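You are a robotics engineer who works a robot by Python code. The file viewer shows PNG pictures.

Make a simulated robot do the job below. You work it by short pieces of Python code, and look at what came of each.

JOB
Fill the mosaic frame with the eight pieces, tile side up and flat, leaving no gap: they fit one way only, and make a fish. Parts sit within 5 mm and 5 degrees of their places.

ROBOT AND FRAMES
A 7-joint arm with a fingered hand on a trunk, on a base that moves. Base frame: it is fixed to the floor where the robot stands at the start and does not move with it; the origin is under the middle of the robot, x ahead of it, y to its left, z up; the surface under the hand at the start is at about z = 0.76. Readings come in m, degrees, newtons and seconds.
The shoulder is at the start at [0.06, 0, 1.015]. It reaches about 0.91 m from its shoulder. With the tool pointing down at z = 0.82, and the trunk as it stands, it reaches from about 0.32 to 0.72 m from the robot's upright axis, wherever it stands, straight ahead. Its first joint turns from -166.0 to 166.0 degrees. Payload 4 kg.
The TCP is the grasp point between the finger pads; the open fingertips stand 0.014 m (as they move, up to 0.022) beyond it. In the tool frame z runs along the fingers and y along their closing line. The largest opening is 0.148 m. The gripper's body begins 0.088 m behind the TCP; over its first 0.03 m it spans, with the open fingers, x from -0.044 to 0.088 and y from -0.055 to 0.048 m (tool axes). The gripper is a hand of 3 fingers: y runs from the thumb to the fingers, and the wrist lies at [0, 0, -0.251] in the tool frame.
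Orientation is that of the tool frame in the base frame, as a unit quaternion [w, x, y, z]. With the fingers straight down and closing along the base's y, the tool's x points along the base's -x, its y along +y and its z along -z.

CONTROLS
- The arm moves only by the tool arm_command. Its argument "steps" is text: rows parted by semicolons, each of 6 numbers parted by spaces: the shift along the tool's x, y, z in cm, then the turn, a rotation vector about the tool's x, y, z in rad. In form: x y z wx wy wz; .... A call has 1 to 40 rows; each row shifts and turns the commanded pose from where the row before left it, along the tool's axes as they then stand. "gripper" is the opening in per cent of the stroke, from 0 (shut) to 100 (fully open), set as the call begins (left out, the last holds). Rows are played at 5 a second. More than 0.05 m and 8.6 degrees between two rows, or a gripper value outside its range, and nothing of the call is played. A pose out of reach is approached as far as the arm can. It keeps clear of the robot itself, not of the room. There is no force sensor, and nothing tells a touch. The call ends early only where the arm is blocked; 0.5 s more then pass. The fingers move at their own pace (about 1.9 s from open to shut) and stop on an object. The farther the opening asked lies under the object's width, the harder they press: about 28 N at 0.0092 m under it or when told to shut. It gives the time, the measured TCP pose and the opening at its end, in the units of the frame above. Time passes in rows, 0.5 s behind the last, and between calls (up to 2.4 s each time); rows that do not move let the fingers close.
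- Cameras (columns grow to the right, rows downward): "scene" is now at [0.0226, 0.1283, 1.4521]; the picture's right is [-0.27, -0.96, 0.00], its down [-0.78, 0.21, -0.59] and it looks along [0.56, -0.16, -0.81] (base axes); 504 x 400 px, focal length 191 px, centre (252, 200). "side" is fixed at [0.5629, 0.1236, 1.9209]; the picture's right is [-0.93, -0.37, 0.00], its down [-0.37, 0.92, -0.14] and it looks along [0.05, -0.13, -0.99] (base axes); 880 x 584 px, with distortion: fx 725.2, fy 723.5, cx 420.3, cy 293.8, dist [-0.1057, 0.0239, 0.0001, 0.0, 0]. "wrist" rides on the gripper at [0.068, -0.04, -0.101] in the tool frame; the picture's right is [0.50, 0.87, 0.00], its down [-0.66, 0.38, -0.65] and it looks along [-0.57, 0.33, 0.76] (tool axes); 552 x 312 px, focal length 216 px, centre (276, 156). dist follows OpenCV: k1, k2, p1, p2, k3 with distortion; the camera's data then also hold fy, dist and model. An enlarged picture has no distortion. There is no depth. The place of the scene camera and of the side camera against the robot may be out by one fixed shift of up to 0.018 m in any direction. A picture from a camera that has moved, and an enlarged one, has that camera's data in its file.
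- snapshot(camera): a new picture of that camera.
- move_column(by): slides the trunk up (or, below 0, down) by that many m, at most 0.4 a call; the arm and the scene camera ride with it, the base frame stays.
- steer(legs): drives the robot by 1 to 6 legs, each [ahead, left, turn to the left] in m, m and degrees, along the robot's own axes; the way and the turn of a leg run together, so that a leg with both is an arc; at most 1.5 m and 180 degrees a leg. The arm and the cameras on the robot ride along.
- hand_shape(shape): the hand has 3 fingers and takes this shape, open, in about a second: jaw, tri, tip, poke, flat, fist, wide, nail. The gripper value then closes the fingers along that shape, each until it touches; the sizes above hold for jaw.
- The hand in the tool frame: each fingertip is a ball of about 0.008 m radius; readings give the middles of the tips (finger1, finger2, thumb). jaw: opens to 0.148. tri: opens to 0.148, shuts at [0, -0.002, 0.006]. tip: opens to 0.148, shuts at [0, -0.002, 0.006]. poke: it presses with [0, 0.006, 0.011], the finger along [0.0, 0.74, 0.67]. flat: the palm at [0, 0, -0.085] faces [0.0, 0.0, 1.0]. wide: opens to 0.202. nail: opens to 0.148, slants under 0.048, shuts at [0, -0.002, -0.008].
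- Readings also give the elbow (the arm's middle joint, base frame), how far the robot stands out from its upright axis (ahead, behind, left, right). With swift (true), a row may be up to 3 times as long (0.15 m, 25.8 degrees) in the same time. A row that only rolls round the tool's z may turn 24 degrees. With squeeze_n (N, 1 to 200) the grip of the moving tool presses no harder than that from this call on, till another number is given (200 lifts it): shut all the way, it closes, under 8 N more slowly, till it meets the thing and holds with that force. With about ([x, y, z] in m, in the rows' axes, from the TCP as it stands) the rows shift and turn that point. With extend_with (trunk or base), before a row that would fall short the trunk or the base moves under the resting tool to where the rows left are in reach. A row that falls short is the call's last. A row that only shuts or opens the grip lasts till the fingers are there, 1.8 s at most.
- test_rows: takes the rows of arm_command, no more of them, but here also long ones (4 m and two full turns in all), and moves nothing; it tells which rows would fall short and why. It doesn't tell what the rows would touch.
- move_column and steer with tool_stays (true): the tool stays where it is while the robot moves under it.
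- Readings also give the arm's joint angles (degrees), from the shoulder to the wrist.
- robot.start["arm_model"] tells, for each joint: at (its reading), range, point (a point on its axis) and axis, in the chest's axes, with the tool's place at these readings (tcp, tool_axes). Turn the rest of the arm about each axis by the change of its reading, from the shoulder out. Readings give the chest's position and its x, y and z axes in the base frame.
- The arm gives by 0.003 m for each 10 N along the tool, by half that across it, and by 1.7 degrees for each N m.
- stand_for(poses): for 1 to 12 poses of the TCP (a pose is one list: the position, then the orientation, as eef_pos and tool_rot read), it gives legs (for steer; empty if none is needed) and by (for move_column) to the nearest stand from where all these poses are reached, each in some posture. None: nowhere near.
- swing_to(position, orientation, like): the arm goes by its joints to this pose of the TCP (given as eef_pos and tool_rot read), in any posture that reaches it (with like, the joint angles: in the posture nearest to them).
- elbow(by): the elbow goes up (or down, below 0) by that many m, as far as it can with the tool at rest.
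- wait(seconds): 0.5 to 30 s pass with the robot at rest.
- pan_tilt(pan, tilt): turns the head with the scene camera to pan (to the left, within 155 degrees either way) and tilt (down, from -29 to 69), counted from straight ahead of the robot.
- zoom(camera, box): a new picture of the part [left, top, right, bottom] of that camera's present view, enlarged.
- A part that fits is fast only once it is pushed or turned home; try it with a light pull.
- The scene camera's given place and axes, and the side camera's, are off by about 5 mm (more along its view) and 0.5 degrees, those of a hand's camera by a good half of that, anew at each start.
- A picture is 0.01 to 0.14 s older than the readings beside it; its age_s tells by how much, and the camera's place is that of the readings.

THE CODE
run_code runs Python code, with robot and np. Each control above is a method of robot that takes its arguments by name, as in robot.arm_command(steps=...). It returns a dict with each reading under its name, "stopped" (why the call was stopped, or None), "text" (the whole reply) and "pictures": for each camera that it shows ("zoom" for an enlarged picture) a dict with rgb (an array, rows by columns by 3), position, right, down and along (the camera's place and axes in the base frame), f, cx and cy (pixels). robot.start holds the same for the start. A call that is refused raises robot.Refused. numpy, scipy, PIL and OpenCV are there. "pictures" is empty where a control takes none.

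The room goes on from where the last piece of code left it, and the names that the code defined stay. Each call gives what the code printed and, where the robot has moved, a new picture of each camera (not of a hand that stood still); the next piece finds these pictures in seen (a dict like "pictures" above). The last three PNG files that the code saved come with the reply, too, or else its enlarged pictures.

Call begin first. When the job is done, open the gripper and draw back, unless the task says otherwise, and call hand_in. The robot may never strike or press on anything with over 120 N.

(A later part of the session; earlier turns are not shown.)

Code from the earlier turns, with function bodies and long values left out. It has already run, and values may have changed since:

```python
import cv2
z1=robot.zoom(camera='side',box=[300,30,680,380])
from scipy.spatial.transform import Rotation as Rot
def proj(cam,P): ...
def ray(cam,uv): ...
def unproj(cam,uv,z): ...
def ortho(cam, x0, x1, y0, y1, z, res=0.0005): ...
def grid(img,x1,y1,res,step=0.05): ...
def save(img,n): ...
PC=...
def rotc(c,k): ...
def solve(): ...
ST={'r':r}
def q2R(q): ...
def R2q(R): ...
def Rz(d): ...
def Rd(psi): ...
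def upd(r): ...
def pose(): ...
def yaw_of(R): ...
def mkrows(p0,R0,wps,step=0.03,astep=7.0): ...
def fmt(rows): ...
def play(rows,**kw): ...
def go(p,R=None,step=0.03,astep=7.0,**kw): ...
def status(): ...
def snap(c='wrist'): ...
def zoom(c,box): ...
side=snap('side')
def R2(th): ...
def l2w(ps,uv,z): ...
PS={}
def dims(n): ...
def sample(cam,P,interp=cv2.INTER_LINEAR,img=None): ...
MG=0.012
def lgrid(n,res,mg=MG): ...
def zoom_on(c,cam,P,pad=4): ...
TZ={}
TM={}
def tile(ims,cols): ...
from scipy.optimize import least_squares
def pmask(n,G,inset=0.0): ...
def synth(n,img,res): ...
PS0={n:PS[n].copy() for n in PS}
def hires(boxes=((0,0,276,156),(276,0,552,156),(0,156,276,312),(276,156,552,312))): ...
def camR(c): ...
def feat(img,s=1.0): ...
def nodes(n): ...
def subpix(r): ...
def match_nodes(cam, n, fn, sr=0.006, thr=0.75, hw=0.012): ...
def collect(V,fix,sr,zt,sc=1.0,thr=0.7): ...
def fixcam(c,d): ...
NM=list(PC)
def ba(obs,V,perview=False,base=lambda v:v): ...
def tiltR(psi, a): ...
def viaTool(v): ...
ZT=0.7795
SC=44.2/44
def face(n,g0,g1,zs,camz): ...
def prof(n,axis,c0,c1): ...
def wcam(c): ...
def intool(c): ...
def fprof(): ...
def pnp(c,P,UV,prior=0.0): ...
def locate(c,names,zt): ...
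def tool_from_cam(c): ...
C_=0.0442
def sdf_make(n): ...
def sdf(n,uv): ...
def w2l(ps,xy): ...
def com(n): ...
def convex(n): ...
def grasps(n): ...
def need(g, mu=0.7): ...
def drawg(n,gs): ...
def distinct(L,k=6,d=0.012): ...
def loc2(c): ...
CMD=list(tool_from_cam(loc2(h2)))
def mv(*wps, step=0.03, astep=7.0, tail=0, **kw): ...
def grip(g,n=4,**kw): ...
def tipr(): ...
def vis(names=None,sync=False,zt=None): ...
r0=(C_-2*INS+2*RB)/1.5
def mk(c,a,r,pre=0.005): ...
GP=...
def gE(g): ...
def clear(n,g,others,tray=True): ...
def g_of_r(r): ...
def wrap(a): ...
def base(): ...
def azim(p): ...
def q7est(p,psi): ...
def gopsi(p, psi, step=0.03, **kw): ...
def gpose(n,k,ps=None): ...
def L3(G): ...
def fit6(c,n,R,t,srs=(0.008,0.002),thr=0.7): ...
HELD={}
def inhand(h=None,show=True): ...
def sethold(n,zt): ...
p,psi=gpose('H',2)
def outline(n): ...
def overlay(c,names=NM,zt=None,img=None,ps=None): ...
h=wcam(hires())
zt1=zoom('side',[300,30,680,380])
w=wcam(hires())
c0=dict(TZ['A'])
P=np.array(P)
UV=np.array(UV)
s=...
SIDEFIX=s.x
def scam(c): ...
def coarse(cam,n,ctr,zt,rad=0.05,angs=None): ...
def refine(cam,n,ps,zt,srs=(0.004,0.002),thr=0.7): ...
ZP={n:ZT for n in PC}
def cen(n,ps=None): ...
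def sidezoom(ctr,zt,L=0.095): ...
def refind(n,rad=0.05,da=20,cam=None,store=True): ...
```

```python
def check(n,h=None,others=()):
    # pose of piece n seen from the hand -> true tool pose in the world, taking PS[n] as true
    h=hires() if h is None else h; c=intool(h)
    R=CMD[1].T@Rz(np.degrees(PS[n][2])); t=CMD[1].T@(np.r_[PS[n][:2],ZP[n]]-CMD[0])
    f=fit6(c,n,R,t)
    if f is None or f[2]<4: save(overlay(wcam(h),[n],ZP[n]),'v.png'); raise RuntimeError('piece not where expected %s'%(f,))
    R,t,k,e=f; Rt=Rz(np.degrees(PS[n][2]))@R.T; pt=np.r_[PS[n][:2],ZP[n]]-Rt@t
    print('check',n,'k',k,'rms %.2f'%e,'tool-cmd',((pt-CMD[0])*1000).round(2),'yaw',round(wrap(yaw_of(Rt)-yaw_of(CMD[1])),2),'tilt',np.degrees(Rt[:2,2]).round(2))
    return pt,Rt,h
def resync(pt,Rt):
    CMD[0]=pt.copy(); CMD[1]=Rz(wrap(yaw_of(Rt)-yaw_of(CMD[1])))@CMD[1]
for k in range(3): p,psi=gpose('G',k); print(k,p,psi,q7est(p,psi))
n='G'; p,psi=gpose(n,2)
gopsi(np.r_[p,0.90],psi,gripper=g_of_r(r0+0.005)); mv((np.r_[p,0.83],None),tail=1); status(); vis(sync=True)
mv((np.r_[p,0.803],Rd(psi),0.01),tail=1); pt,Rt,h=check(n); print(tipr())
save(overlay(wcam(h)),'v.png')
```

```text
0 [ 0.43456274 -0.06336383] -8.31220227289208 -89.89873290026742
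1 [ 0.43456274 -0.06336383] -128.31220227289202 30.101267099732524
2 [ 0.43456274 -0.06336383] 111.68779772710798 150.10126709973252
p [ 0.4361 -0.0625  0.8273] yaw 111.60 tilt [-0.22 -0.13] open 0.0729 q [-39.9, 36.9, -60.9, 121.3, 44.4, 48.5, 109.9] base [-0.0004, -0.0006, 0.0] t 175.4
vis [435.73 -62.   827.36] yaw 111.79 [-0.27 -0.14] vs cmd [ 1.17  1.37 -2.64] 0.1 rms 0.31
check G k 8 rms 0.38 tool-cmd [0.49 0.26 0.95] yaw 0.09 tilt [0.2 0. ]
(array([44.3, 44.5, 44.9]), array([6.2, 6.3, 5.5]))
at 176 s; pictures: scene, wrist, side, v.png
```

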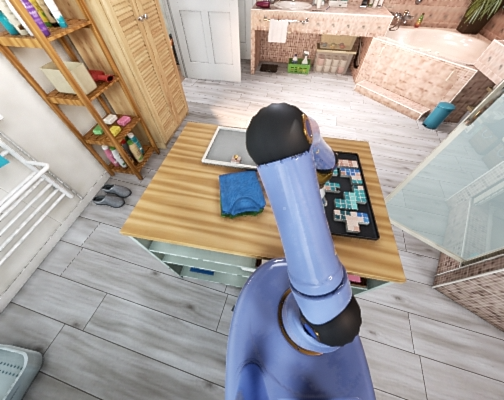

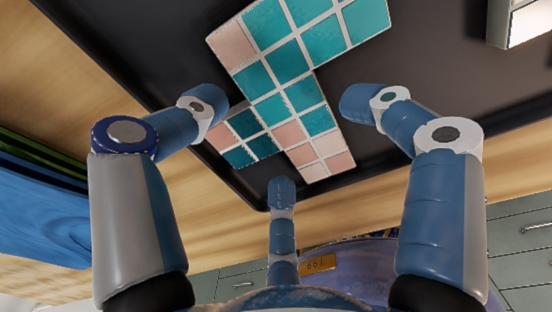

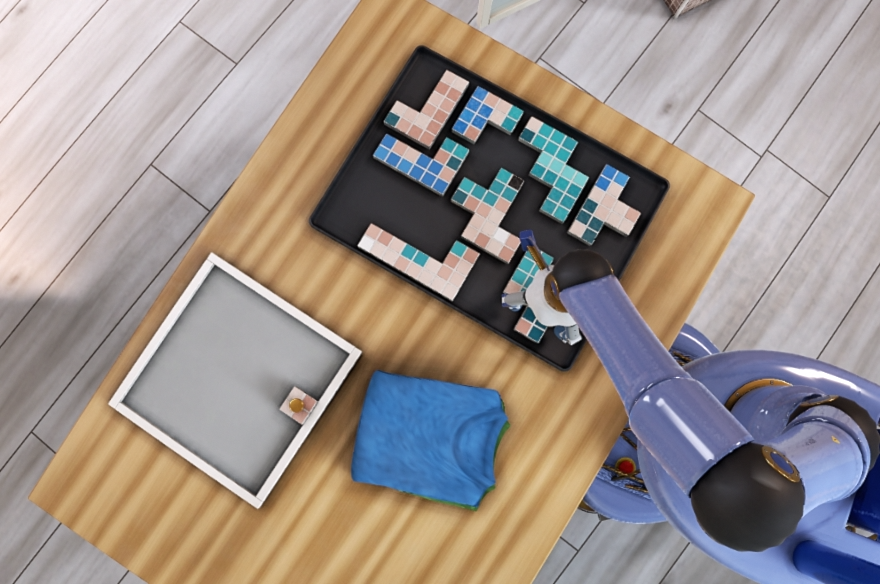

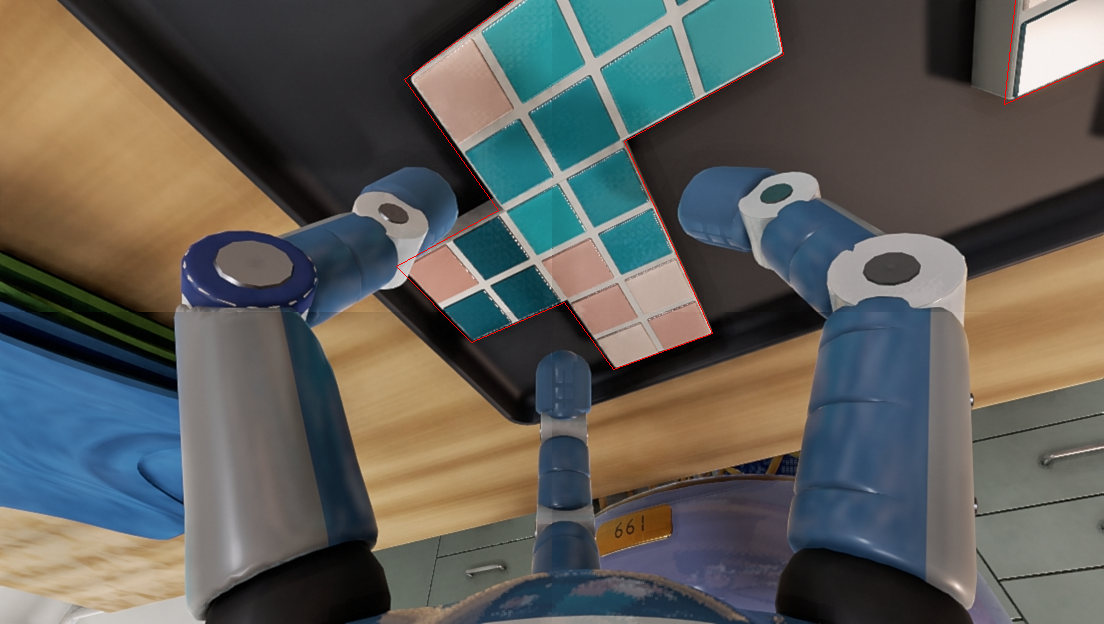

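```python
ZG=0.7857-0.7795
resync(pt,Rt); mv((np.r_[p,ZT+ZG],Rd(psi),0.006),tail=1); pt,Rt,h=check(n); resync(pt,Rt); sethold(n,ZT); inhand(h); print(tipr())
r=grip(g_of_r(r0-0.001),3,squeeze_n=20); print(r['opening'],tipr()); inhand()
r=grip(g_of_r(r0-0.006),4); print(r['opening'],tipr(),r['fingertips']); inhand()
mv((CMD[0]+[0,0,0.02],None,0.005),tail=1); print(tipr()); inhand()
for i in range(3):
    upd(robot.wait(seconds=5)); h=inhand()
print(ST['r']['text']); save(h['rgb'],'v.png')
```

```text
check G k 8 rms 0.38 tool-cmd [-0.42  0.11 -0.65] yaw 0.09 tilt [0.13 0.09]
inhand G grip centre [ 0.27 -0.35  5.53] tilt [-0.04 -0.15] yaw -59.92 n 8 rms 0.38
(array([44.3, 44.5, 44.9]), array([6.2, 6.3, 5.5]))
0.0616 (array([39.6, 39.6, 38.5]), array([6.6, 5.6, 6. ]))
inhand G grip centre [ 0.23 -0.45  5.48] tilt [-0.02 -0.2 ] yaw -59.92 n 8 rms 0.39
0.0549 (array([37.2, 32.1, 33. ]), array([6.2, 5.3, 5.2])) [[0.0325, 0.018, 0.0062], [-0.0283, 0.0152, 0.0053], [0.0006, -0.033, 0.0052]]
inhand G grip centre [1.18 0.01 5.13] tilt [ 0.02 -0.16] yaw -60.24 n 8 rms 0.42
(array([37.2, 31.3, 33. ]), array([6.2, 4.7, 5.2]))
inhand G grip centre [1.53 0.27 5.16] tilt [0.36 0.29] yaw -61.03 n 8 rms 0.41
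inhand G grip centre [1.51 0.93 5.1 ] tilt [ 0.63 -0.13] yaw -61.09 n 8 rms 0.40
inhand G grip centre [1.4  0.81 4.73] tilt [-0.    0.17] yaw -60.86 n 8 rms 0.40
inhand G grip centre [1.4  0.81 4.73] tilt [-0.02  0.17] yaw -60.86 n 8 rms 0.41
clock: 196.5
eef_pos: [0.4338, -0.0639, 0.8044]
tool_rot: [-0.002, 0.827, -0.562, 0.001]
opening: 0.0559
shape: jaw
fingertips: [[0.0321, 0.0192, 0.0051], [-0.0276, 0.0161, 0.0049], [0.0006, -0.033, 0.0052]]
joint angles: [-37.0, 38.4, -57.1, 122.6, 47.8, 45.0, 107.0]
elbow: [0.2575, 0.1111, 1.2688]
trunk travel left (down, up): [-0.45, 0.14]
robot x, y, heading: [-0.0004, -0.0006, 0.0]
stands out: [0.522, 0.285, 0.329, 0.261]
chest position: [0.0011, -0.0008, 1.0155]
chest axes: [[1.0, 0.0, -0.0002], [0.0, 1.0, -0.0001], [0.0002, 0.0001, 1.0]]
head pan, tilt: [0.0, 55.1]
at 197 s; pictures: scene, wrist, side, v.png
```

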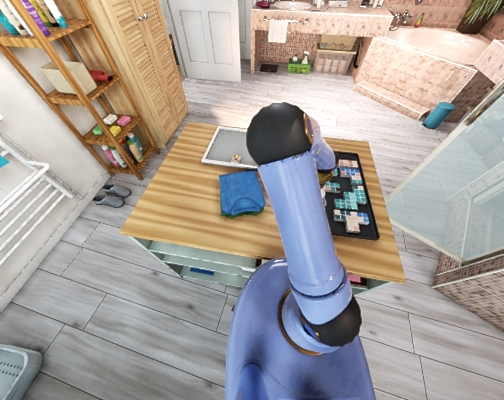

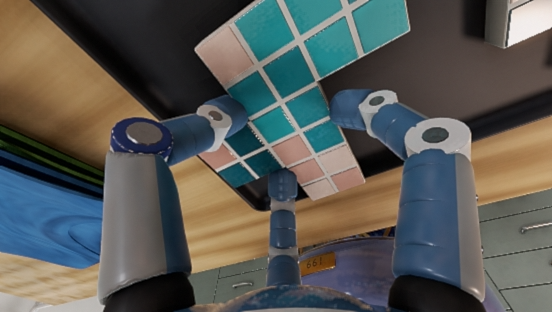

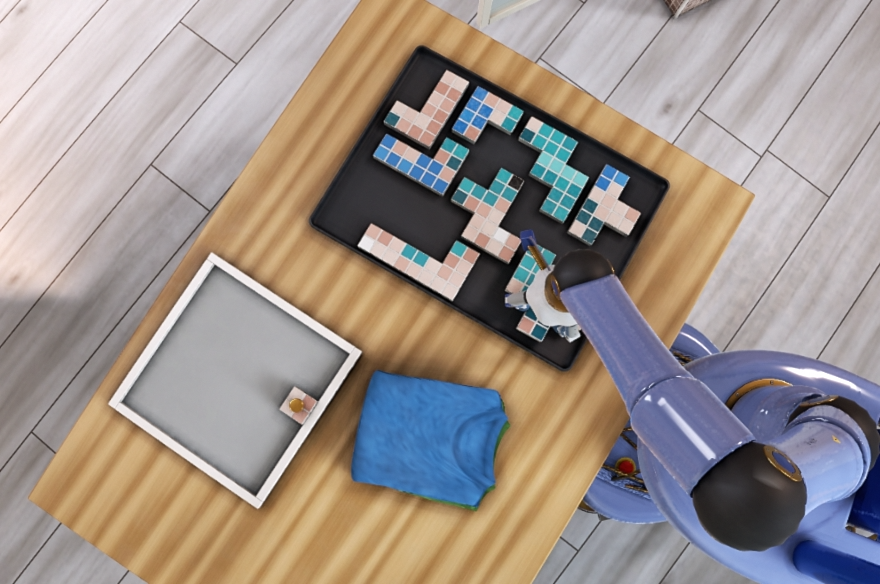

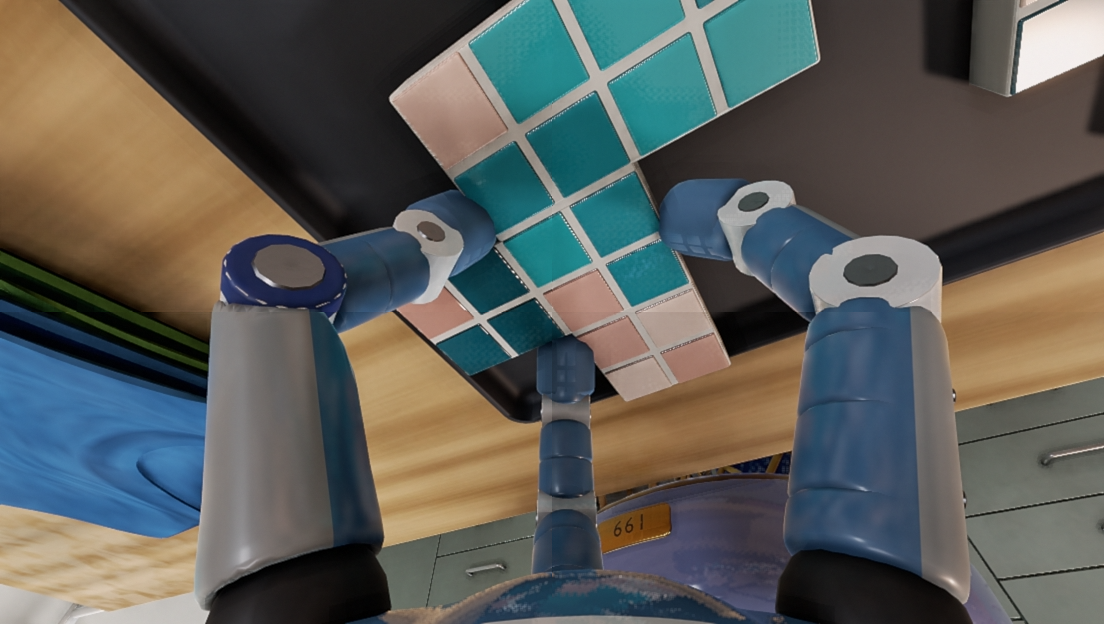

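```python
mv((np.r_[CMD[0][:2],0.92],None,0.015)); gopsi([0.42,-0.08,0.92],-10,step=0.02); inhand(); status()
ims=[]
for pan,tilt in [(50,55),(90,55),(35,35)]:
    upd(robot.pan_tilt(pan=pan,tilt=tilt)); ims.append(snap('scene'))
zs_=[zoom('scene',[100,80,350,280])]
upd(robot.pan_tilt(pan=50,tilt=60)); zs_.append(zoom('scene',[150,120,450,380]))
save(tile([cv2.resize(i['rgb'],None,fx=1.4,fy=1.4) for i in ims+zs_],3),'v.png')
fl=np.zeros((900,800,3),np.uint8)
for c in [ims[1],ims[0],ims[2]]:
    o=ortho(c,-0.7,2.9,-1.2,2.0,0,0.004)[:900,:800]; m=o.sum(-1)>0; fl[m]=o[m]
TAB=np.array([[1.08,0.535],[0.91,-0.47],[0.18,-0.35],[0.35,0.66]])
cv2.polylines(fl,[np.array([[(2.0-y)/.004,(2.9-x)/.004] for x,y in TAB],np.int32)],True,(255,0,0),1)
save(grid(fl,2.9,2.0,0.004,0.25),'floor.png')
```

```text
inhand G grip centre [1.63 0.77 5.08] tilt [-0.17 -0.42] yaw -61.16 n 7 rms 0.22
p [ 0.4207 -0.0806  0.9208] yaw -9.98 tilt [ 0.1  -0.12] open 0.0564 q [-15.2, 10.7, -30.7, 118.6, 7.1, 52.3, -99.3] base [-0.0004, -0.0006, 0.0] t 206.1
at 212 s; pictures: scene, wrist, side, floor.png
```

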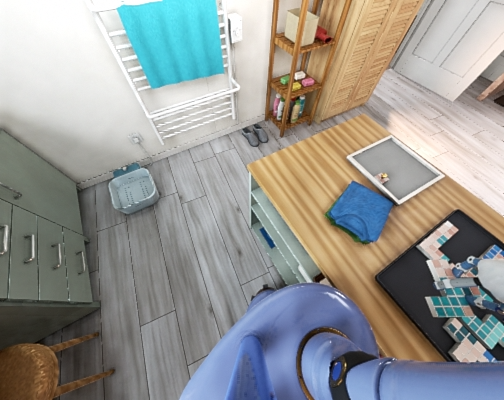

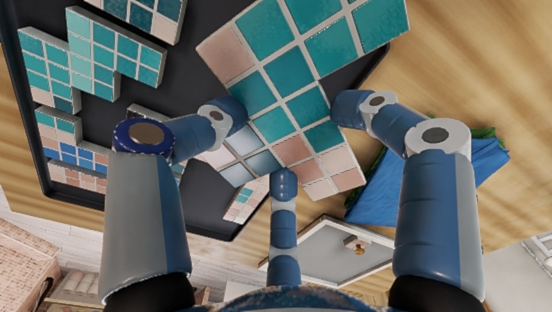

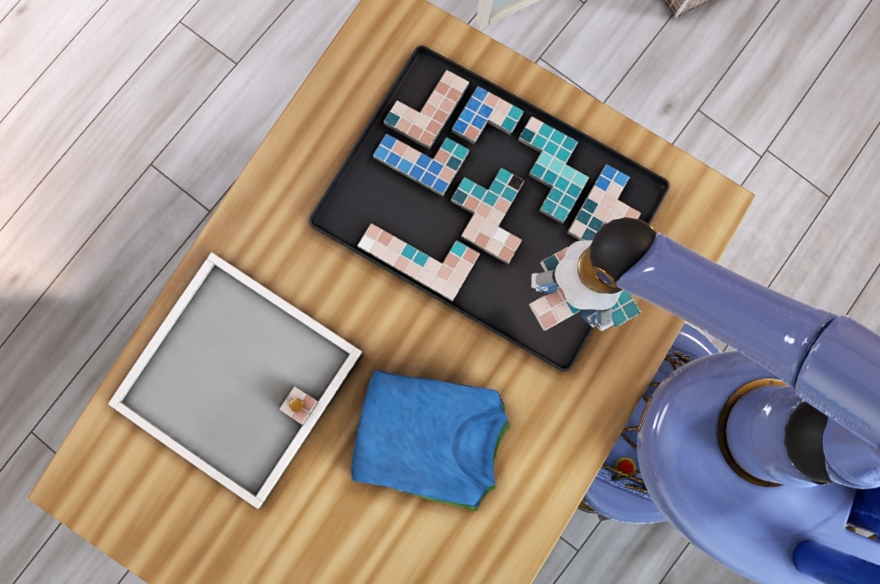

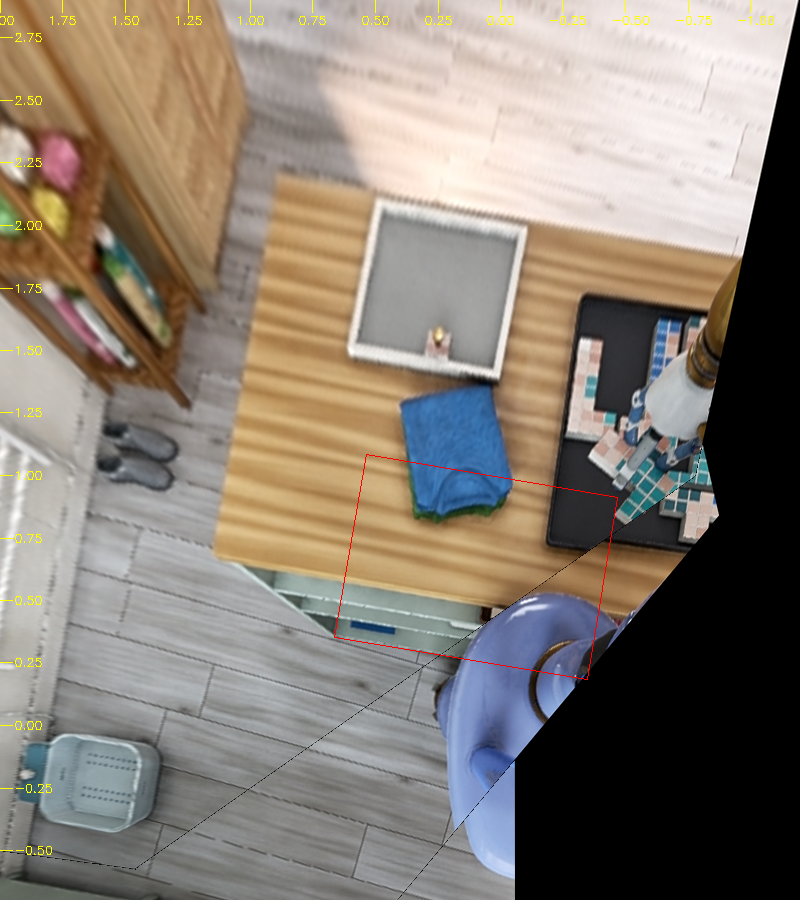

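```python
sd=scam(snap('side'))
TA=np.radians(-9.6); Nn=np.array([np.cos(TA),np.sin(TA)]); Tt=np.array([-np.sin(TA),np.cos(TA)])
def nt(n_,t_): return n_*Nn+t_*Tt
def to_nt(p): return np.array([np.asarray(p)[:2]@Nn,np.asarray(p)[:2]@Tt])
def ortho_nt(cam,n0,n1,t0,t1,z,res):
    A,B=np.meshgrid(np.arange(n1,n0,-res),np.arange(t1,t0,-res),indexing='ij')
    P=np.concatenate([A[...,None]*Nn+B[...,None]*Tt,np.full(A.shape+(1,),z)],-1); return sample(cam,P,cv2.INTER_CUBIC)
save(grid(ortho_nt(sd,0.1,1.15,-0.45,0.85,0.76,0.001),1.15,0.85,0.001),'o.png')
save(tile([i['rgb'] for i in ims+zs_],3),'v2.png')
```

```text
at 212 s; pictures: o.png, v2.png
```

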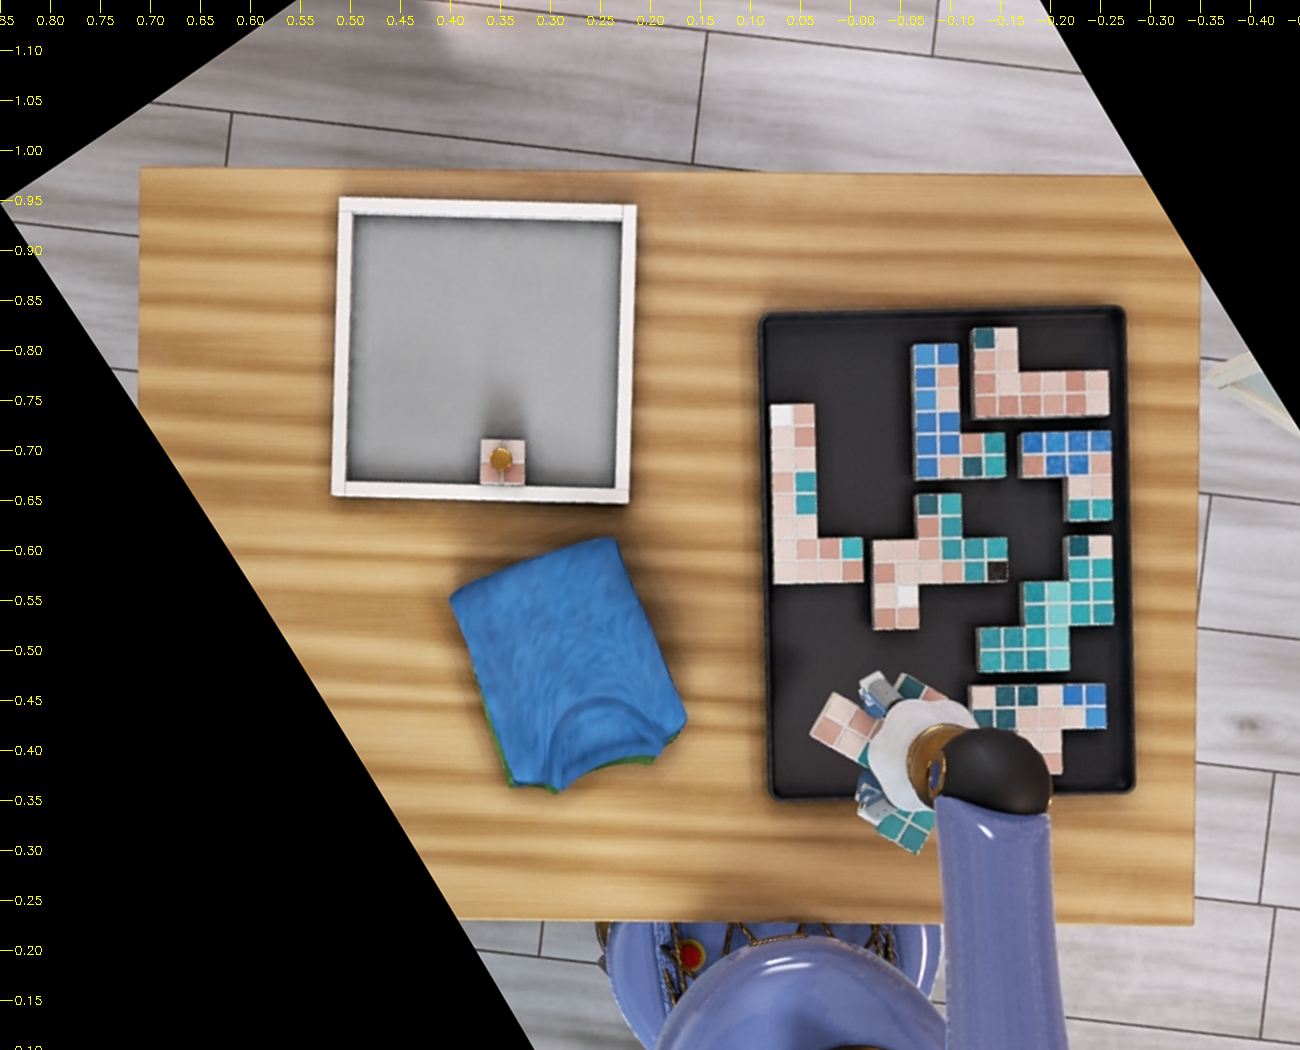

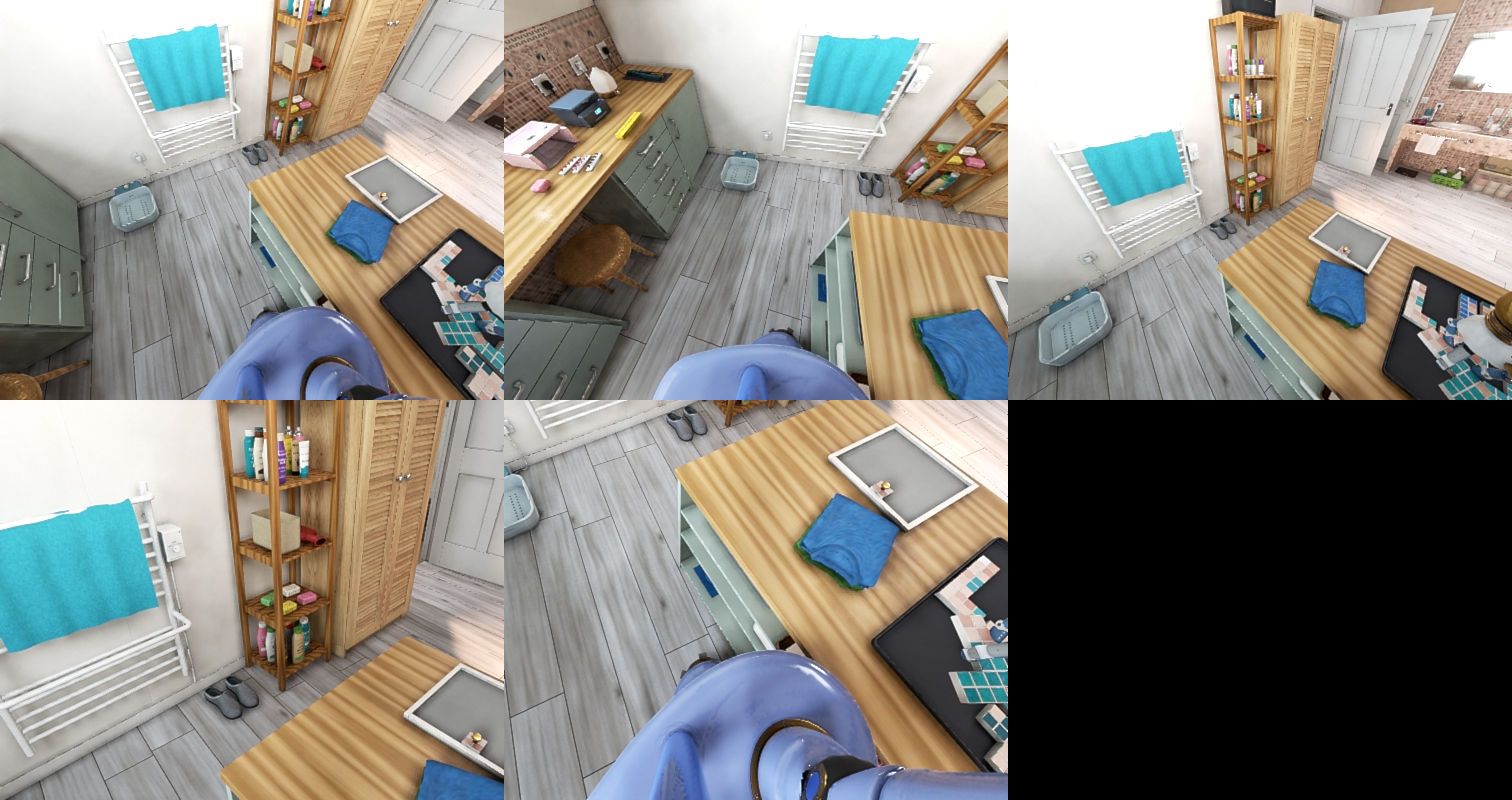

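```python
upd(robot.pan_tilt(pan=0,tilt=55))
def heldpose(p=None,R=None):
    p=CMD[0] if p is None else p; R=CMD[1] if R is None else R
    Rw=R@HELD['R']; tw=R@HELD['t']+p; cm=Rw@L3(com(HELD['n'])/SC)+tw
    th=np.arctan2(Rw[1,0],Rw[0,0]); return np.r_[tw[:2],th],cm[2],np.degrees(Rw[:2,2])
p,psi=gpose('G',2); p=p+nt(0,-0.005)
gopsi(np.r_[p,0.90],psi,step=0.02); mv((np.r_[p,0.82],None,0.015),(np.r_[p,0.7795+0.0051+0.008],None,0.006),tail=2)
h=inhand()
pt,Rt=pose()
c,e=locate(wcam(h),['H','F','E','A'],ZT) if False else (None,None)
ps0,z0,tl=heldpose(); print('before',ps0,z0,tl)
def rel(h):
    f=fit6(intool(h),'G',HELD['R'],HELD['t']+np.array([0,0,0.006])); R,t,k,e=f; cc=R@L3(GP['G']['c']/SC)+t
    print('grip centre',(cc*1000).round(2),'tilt',np.degrees(R[:2,2]).round(2),'yaw %.2f'%np.degrees(np.arctan2(R[1,0],R[0,0])),k,round(e,2))
r=grip(g_of_r(r0+0.003),4); print(tipr()); h=hires(); rel(h); save(h['rgb'],'v.png')
```

```text
inhand G grip centre [1.46 0.91 5.03] tilt [ 0.6 -0.3] yaw -60.99 n 8 rms 0.44
before [ 0.50637448 -0.02244617 -0.12781993] 0.7874147807255892 [ 0.49894533 -0.4522074 ]
(array([44. , 42.1, 42.1]), array([5. , 5.8, 6. ]))
grip centre [ 1.89  1.37 11.49] tilt [ 0.3  -0.35] yaw -61.19 8 0.41
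at 226 s; pictures: scene, wrist, side, v.png
```

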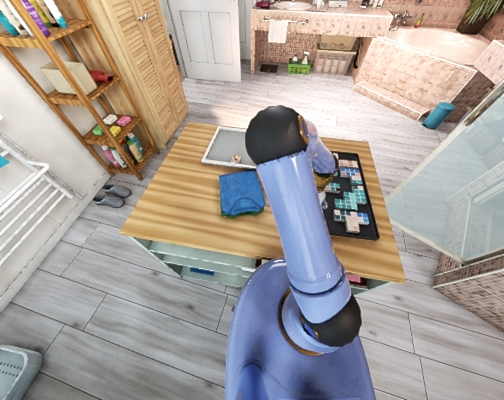

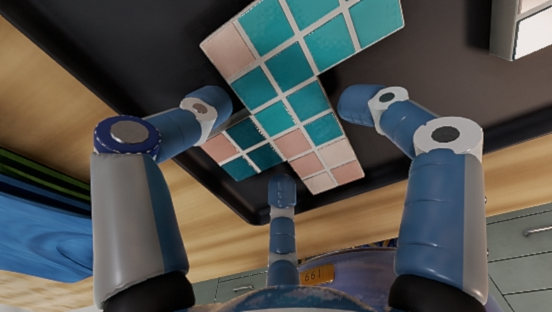

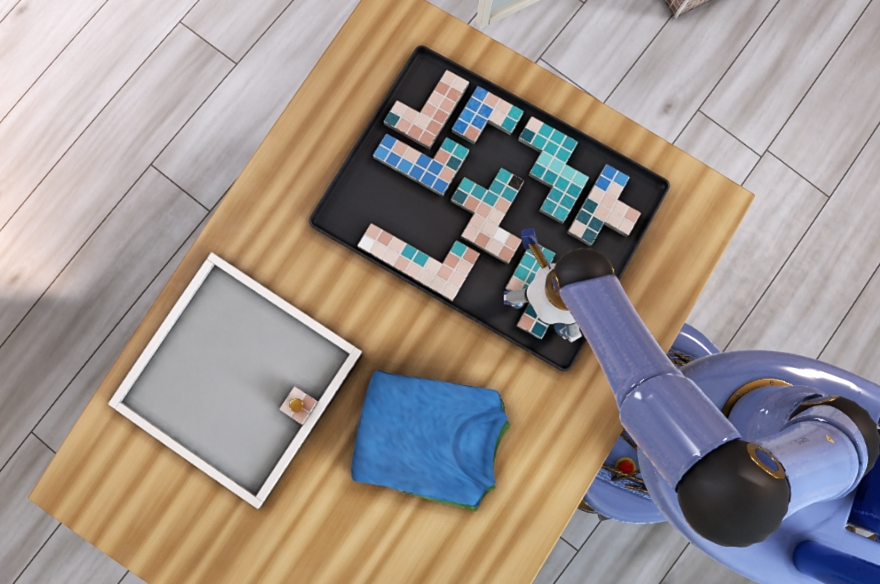

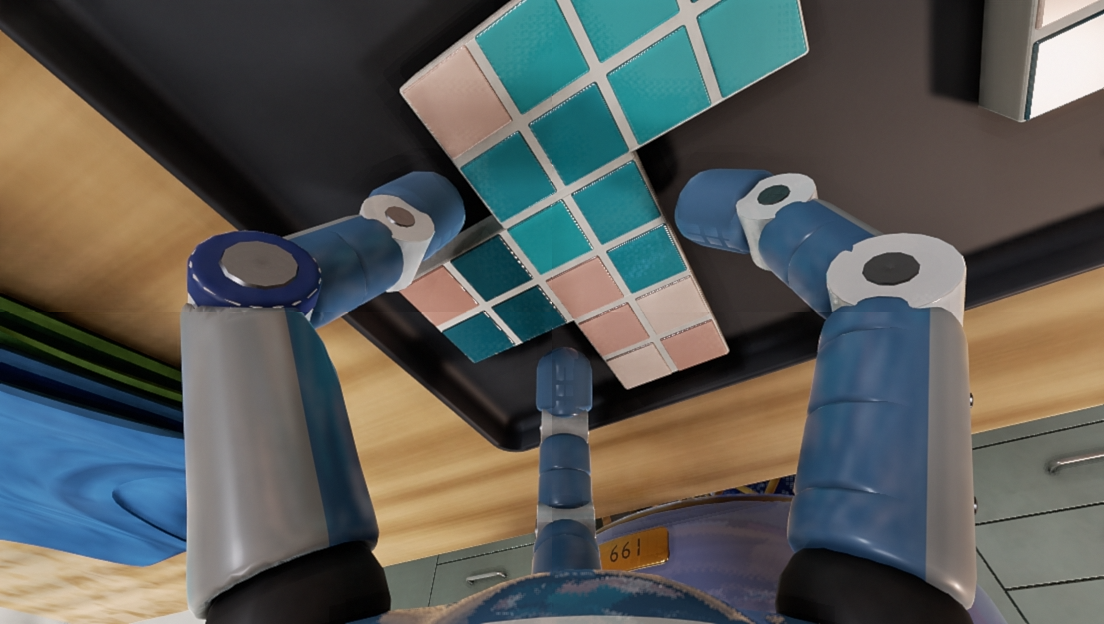

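```python
mv((np.r_[CMD[0][:2],0.88],None,0.015)); PS['G']=ps0
ZC=0.0162
def drag(n,d,psi,at=None,press=0.002,g=10,dth=0):
    at=com(n) if at is None else np.array(at); p=l2w(PS[n],at,0)[:2]; z=ZP[n]+ZC
    gopsi(np.r_[p,max(CMD[0][2],0.86)],psi,gripper=g); mv((np.r_[p,z+0.012],Rd(psi),0.02),tail=2)
    pt,Rt,h=check(n); resync(pt,Rt)
    mv((np.r_[p,z+0.004],Rd(psi),0.006),(np.r_[p,z-press],None,0.003),tail=1)
    mv((np.r_[p+d,z-press],Rd(psi+dth),0.004),tail=1,astep=2)
    mv((np.r_[p+d,z+0.005],None,0.004),(np.r_[p+d,z+0.07],None,0.03))
    cm=cen(n)+d; th=PS[n][2]+np.radians(dth); c_=com(n); PS[n]=np.r_[cm-R2(th)@np.array([-c_[1],-c_[0]]),th]
def wfind(n,rad=0.03,da=14):
    h=wcam(hires()); refind(n,rad,da,cam=h); return h
drag('H',nt(-0.016,0.015),-60,at=[1.5*C_,0.7*C_])
h=wfind('H'); save(overlay(h),'v.png'); print(clear('H',GP['H'],NM))
```

```text
Traceback (most recent call last):
  File "code34", line 14, in <module>
    drag('H',nt(-0.016,0.015),-60,at=[1.5*C_,0.7*C_])
    ~~~~^^^^^^^^^^^^^^^^^^^^^^^^^^^^^^^^^^^^^^^^^^^^^
  File "code34", line 7, in drag
    pt,Rt,h=check(n); resync(pt,Rt)
            ~~~~~^^^
  File "code29", line 7, in check
    if f is None or f[2]<4: save(overlay(wcam(h),[n],ZP[n]),'v.png'); raise RuntimeError('piece not where expected %s'%(f,))
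                                                                      ^^^^^^^^^^^^^^^^^^^^^^^^^^^^^^^^^^^^^^^^^^^^^^^^^^^^^^
RuntimeError: piece not where expected None
at 234 s; pictures: scene, wrist, side, v.png
```

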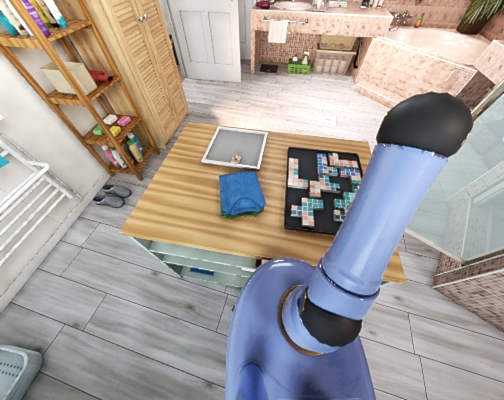

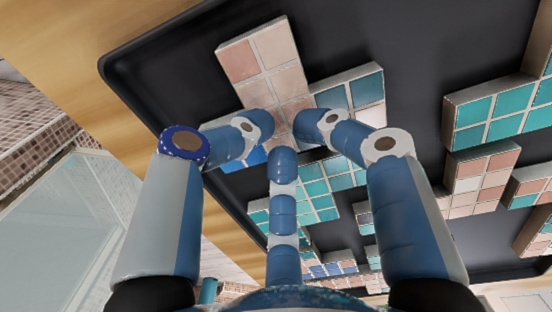

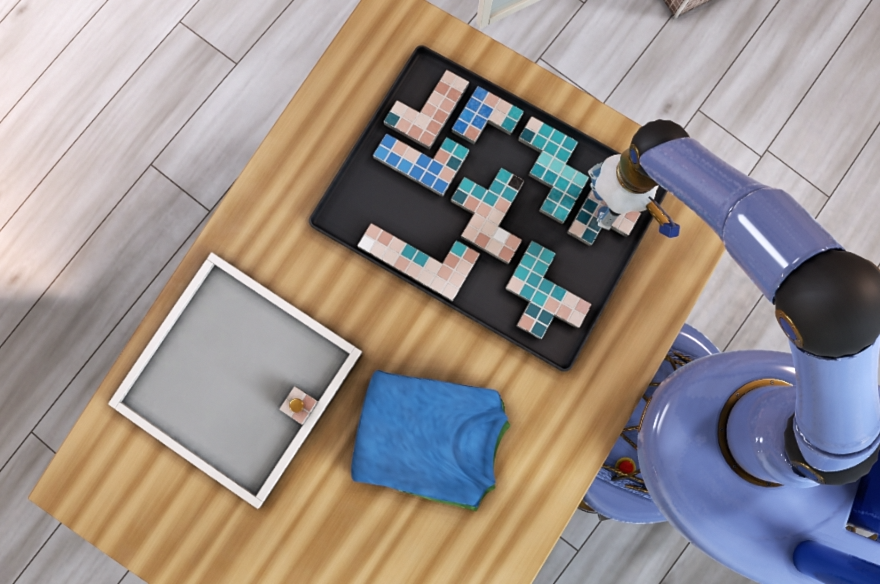

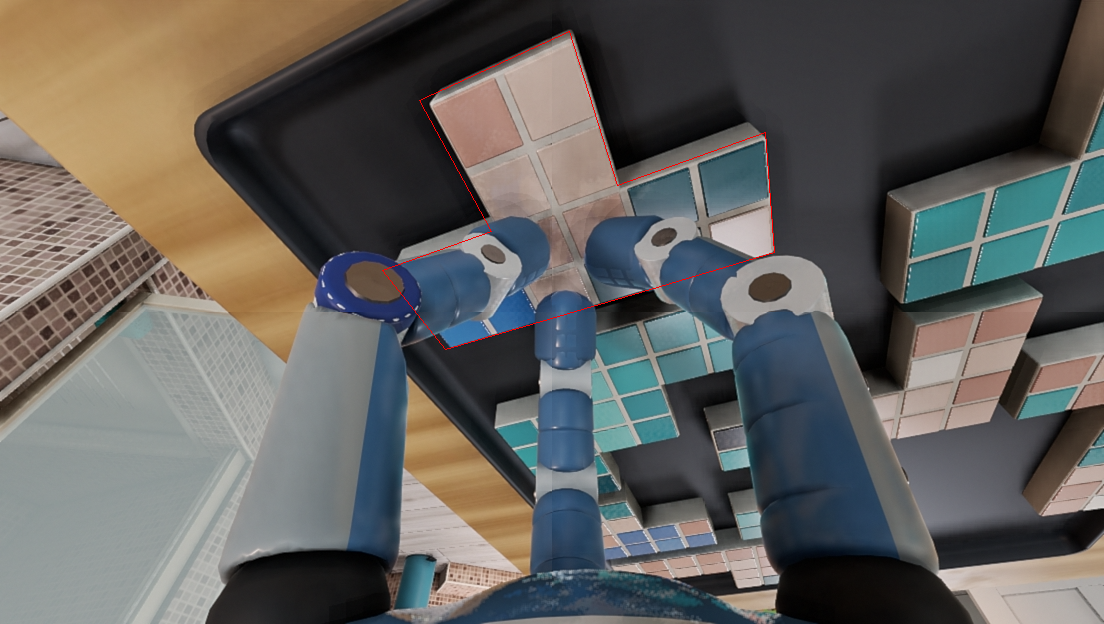

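```python
def rsync(w=0.6):
    p,R=pose(); CMD[0]=CMD[0]+w*(p-CMD[0]); CMD[1]=Rot.from_rotvec(w*0.5*Rot.from_matrix(R@CMD[1].T).as_rotvec()).as_matrix()@CMD[1]
def drag(n,d,psi,at=None,press=0.0025,g=10,dth=0):
    at=com(n) if at is None else np.array(at); p=l2w(PS[n],at,0)[:2]; z=ZP[n]+ZC
    if np.linalg.norm(p-CMD[0][:2])>0.004: gopsi(np.r_[p,max(CMD[0][2],0.86)],psi,gripper=g); rsync()
    mv((np.r_[p,z+0.012],Rd(psi),0.02),gripper=g,tail=1); rsync(0.5)
    mv((np.r_[p,z+0.004],Rd(psi),0.006)); rsync(0.35)
    mv((np.r_[p,z-press],None,0.003),tail=1); print('pressed',((pose()[0]-CMD[0])*1000).round(1))
    mv((np.r_[p+d,z-press],Rd(psi+dth),0.004),tail=1,astep=2); print('end',((pose()[0]-CMD[0])*1000).round(1))
    mv((np.r_[p+d,z+0.005],None,0.004),(np.r_[p+d,z+0.07],None,0.03),)
    grip(60,3)
    cm=cen(n)+d; th=PS[n][2]+np.radians(dth); c_=com(n); PS[n]=np.r_[cm-R2(th)@np.array([-c_[1],-c_[0]]),th]
drag('H',nt(-0.016,0.015),-60,at=[1.5*C_,0.7*C_])
h=wfind('H'); save(overlay(h),'v.png'); print(clear('H',GP['H'],NM))
```

```text
pressed [ 1.4 -1.4  2.3]
end [ 2.4 -2.   3. ]
H score 0.80 nodes 6 rms 0.10 centre [ 396.2 -247.9] ang -8.25 moved [ 12.1 -13.4] 0.41
[('rim', np.float64(36.1)), ('rim', np.float64(36.1)), ('F', -9.9)]
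at 241 s; pictures: scene, wrist, side, v.png
```

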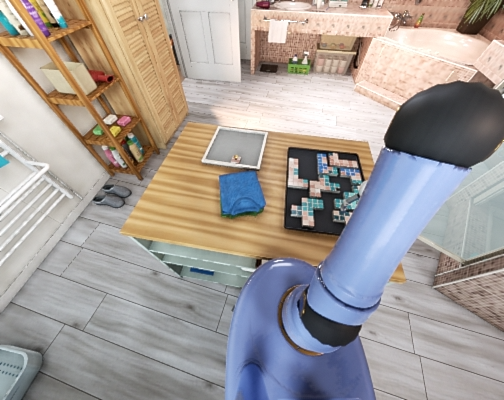

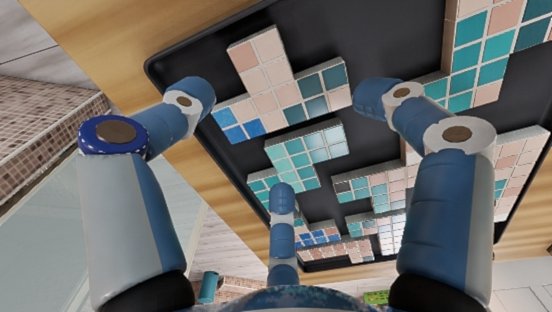

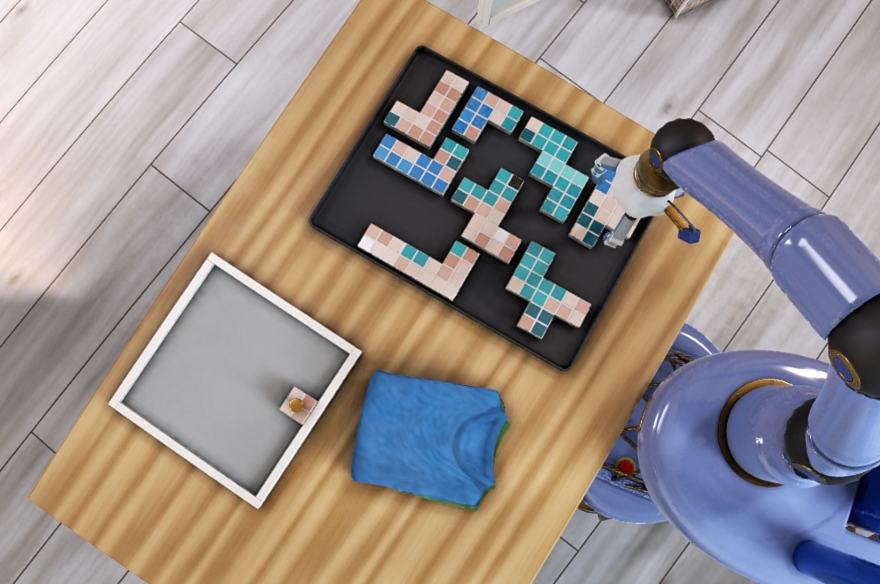

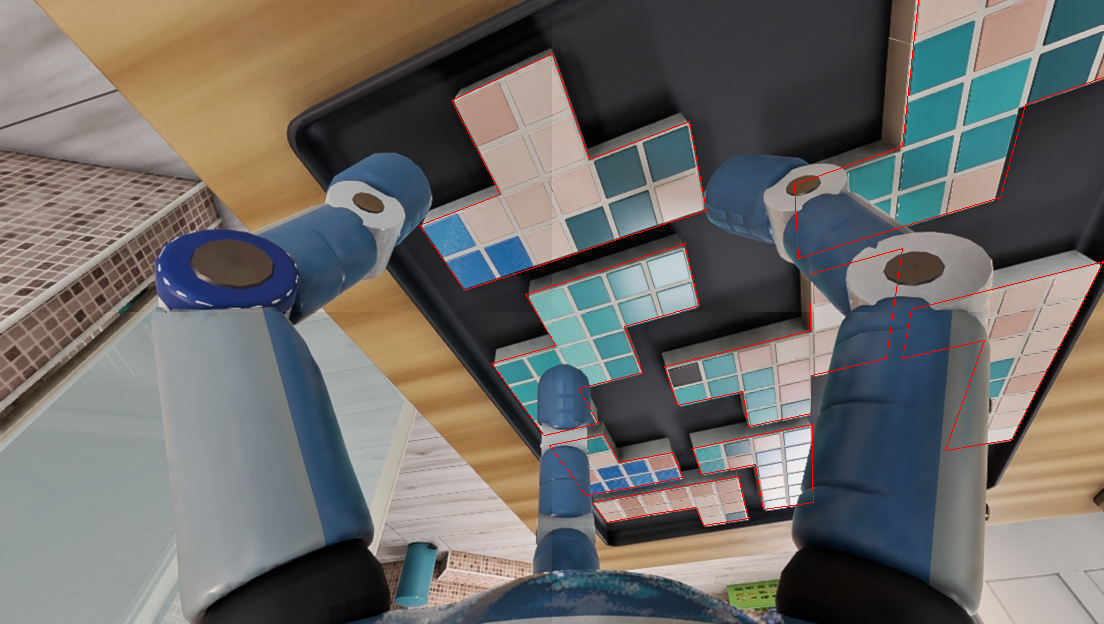

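```python
drag('H',nt(-0.015,0.010),-60,at=[1.5*C_,0.7*C_],press=0.006)
h=wfind('H'); save(overlay(h),'v.png'); print(clear('H',GP['H'],NM)); refind('A',store=False); refind('C',store=False);
```

```text
pressed [-0.9 -1.   2.5]
!! off by [ 1.2 -2.   6.7] 0.51 clock: 247.5
eef_pos: [0.3865, -0.2379, 0.7964]
tool_rot: [0.003, 0.499, 0.867, -0.003]
opening: 0.0146
shape: jaw
fingertips: [[0.0158, 0.0088, 0.0051], [-0.0134, 0.0088, 0.0072], [-0.0008, -0.0181, 0.0075]]
joint angles: [16.7, 30.2, -22.9, 117.6, 19.2, 35.3, -82.7]
elbow: [0.2464, -0.07, 1.29]
joints allow a turn about the tool's z of: [290.0, -160.0]
trunk travel left (down, up): [-0.45, 0.14]
end [ 1.2 -2.   6.7]
H score 0.79 nodes 7 rms 0.09 centre [ 395.6 -246.3] ang -7.99 moved [ 12.5 -10.7] 0.26
[('rim', np.float64(35.5)), ('rim', np.float64(35.1)), ('F', -9.0)]
A score 0.81 nodes 9 rms 0.04 centre [641.2 -58.1] ang -8.33 moved [-0.1  0.1] -0.1
C score 0.82 nodes 7 rms 0.03 centre [ 724.2 -298.4] ang -8.40 moved [-0.1  0.1] -0.05
at 251 s; pictures: scene, wrist, side, v.png
```

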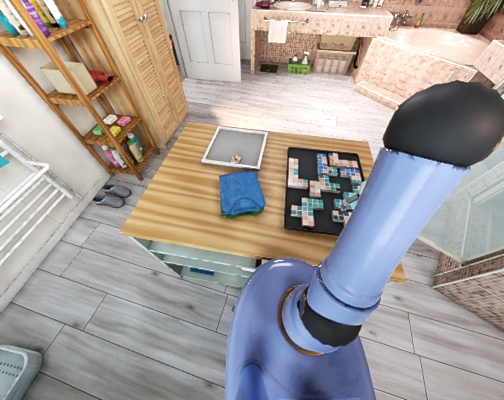

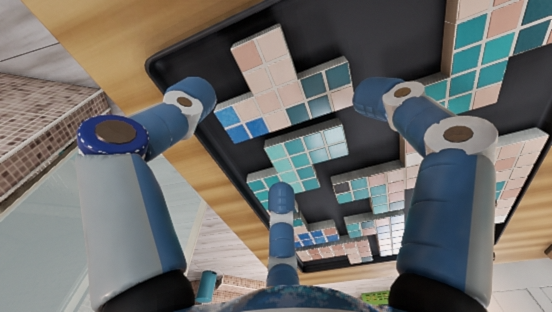

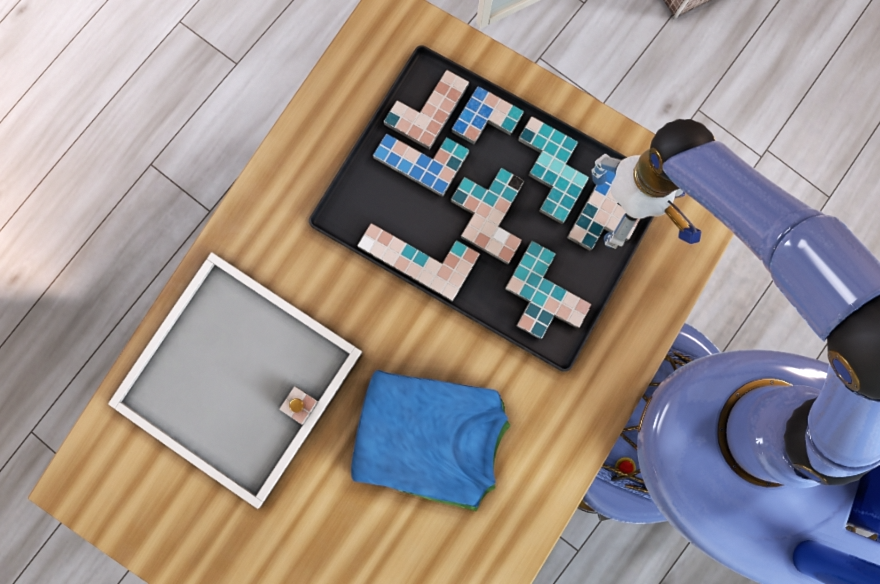

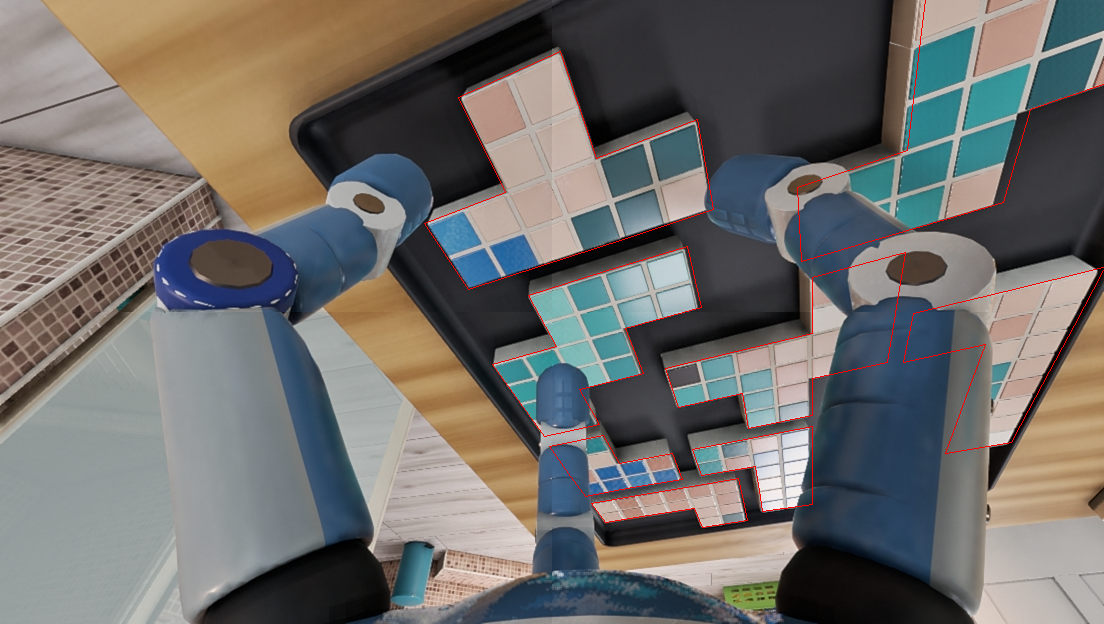

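```python
GP['F']=mk([0.070,0.070],45,0.0355,0.0125)
def approach(n,k,cpre=None,rpre=None,zg=None,ztravel=0.89):
    g=GP[n]; p,psi=gpose(n,k); zt=ZP[n]
    if cpre is not None: p=l2w(PS[n],np.array(cpre),0)[:2]
    rp=g['r']+g['pre'] if rpre is None else rpre
    if CMD[0][2]<ztravel-0.002: mv((np.r_[CMD[0][:2],ztravel],None))
    gopsi(np.r_[p,ztravel],psi,gripper=g_of_r(rp)); rsync()
    mv((np.r_[p,zt+0.045],Rd(psi)),tail=1); rsync(0.5)
    mv((np.r_[p,zt+0.024],Rd(psi),0.012),tail=1); pt,Rt,h=check(n); resync(pt,Rt); print(tipr(),ST['r']['joint angles'])
    if np.abs(tipr()[0]-rp*1000).max()>2: print('!! tips off')
    return p,psi,h
refind('F'); refind('G')
for k in range(3): p,psi=gpose('F',k); print(k,p,psi,q7est(p,psi))
p,psi,h=approach('F',0,cpre=[0.0637,0.0637],rpre=0.048)
mv((np.r_[p,ZT+ZG],Rd(psi),0.006),tail=1); pt,Rt,h=check('F'); resync(pt,Rt); sethold('F',ZT); inhand(h); print(tipr())
save(overlay(wcam(h)),'v.png')
```

```text
F score 0.91 nodes 9 rms 0.03 centre [ 497.4 -285. ] ang -8.36 moved [-0.  0.] -0.04
G score 0.87 nodes 9 rms 0.02 centre [440.6 -82.2] ang -7.44 moved [-0.3 -1.3] -0.11
0 [ 0.50326983 -0.28065105] -53.36245133937871 -65.71253146745688
1 [ 0.50326983 -0.28065105] -173.3624513393787 54.28746853254313
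2 [ 0.50326983 -0.28065105] 66.63754866062135 174.28746853254302
check F k 9 rms 0.16 tool-cmd [-0.41 -0.97 -0.8 ] yaw 0.0 tilt [0.25 0.31]
(array([48.4, 47.8, 49.5]), array([6.5, 5.7, 6.8])) [18.0, 44.9, -20.1, 87.2, 18.3, 51.1, -80.9]
check F k 9 rms 0.18 tool-cmd [ 0.1   0.38 -0.37] yaw -0.02 tilt [0.4  0.38]
inhand F grip centre [-0.26 -9.27  5.74] tilt [0.07 0.55] yaw 134.98 n 9 rms 0.18
(array([48.4, 47.8, 49.5]), array([6.5, 5.7, 6.8]))
at 256 s; pictures: scene, wrist, side, v.png
```

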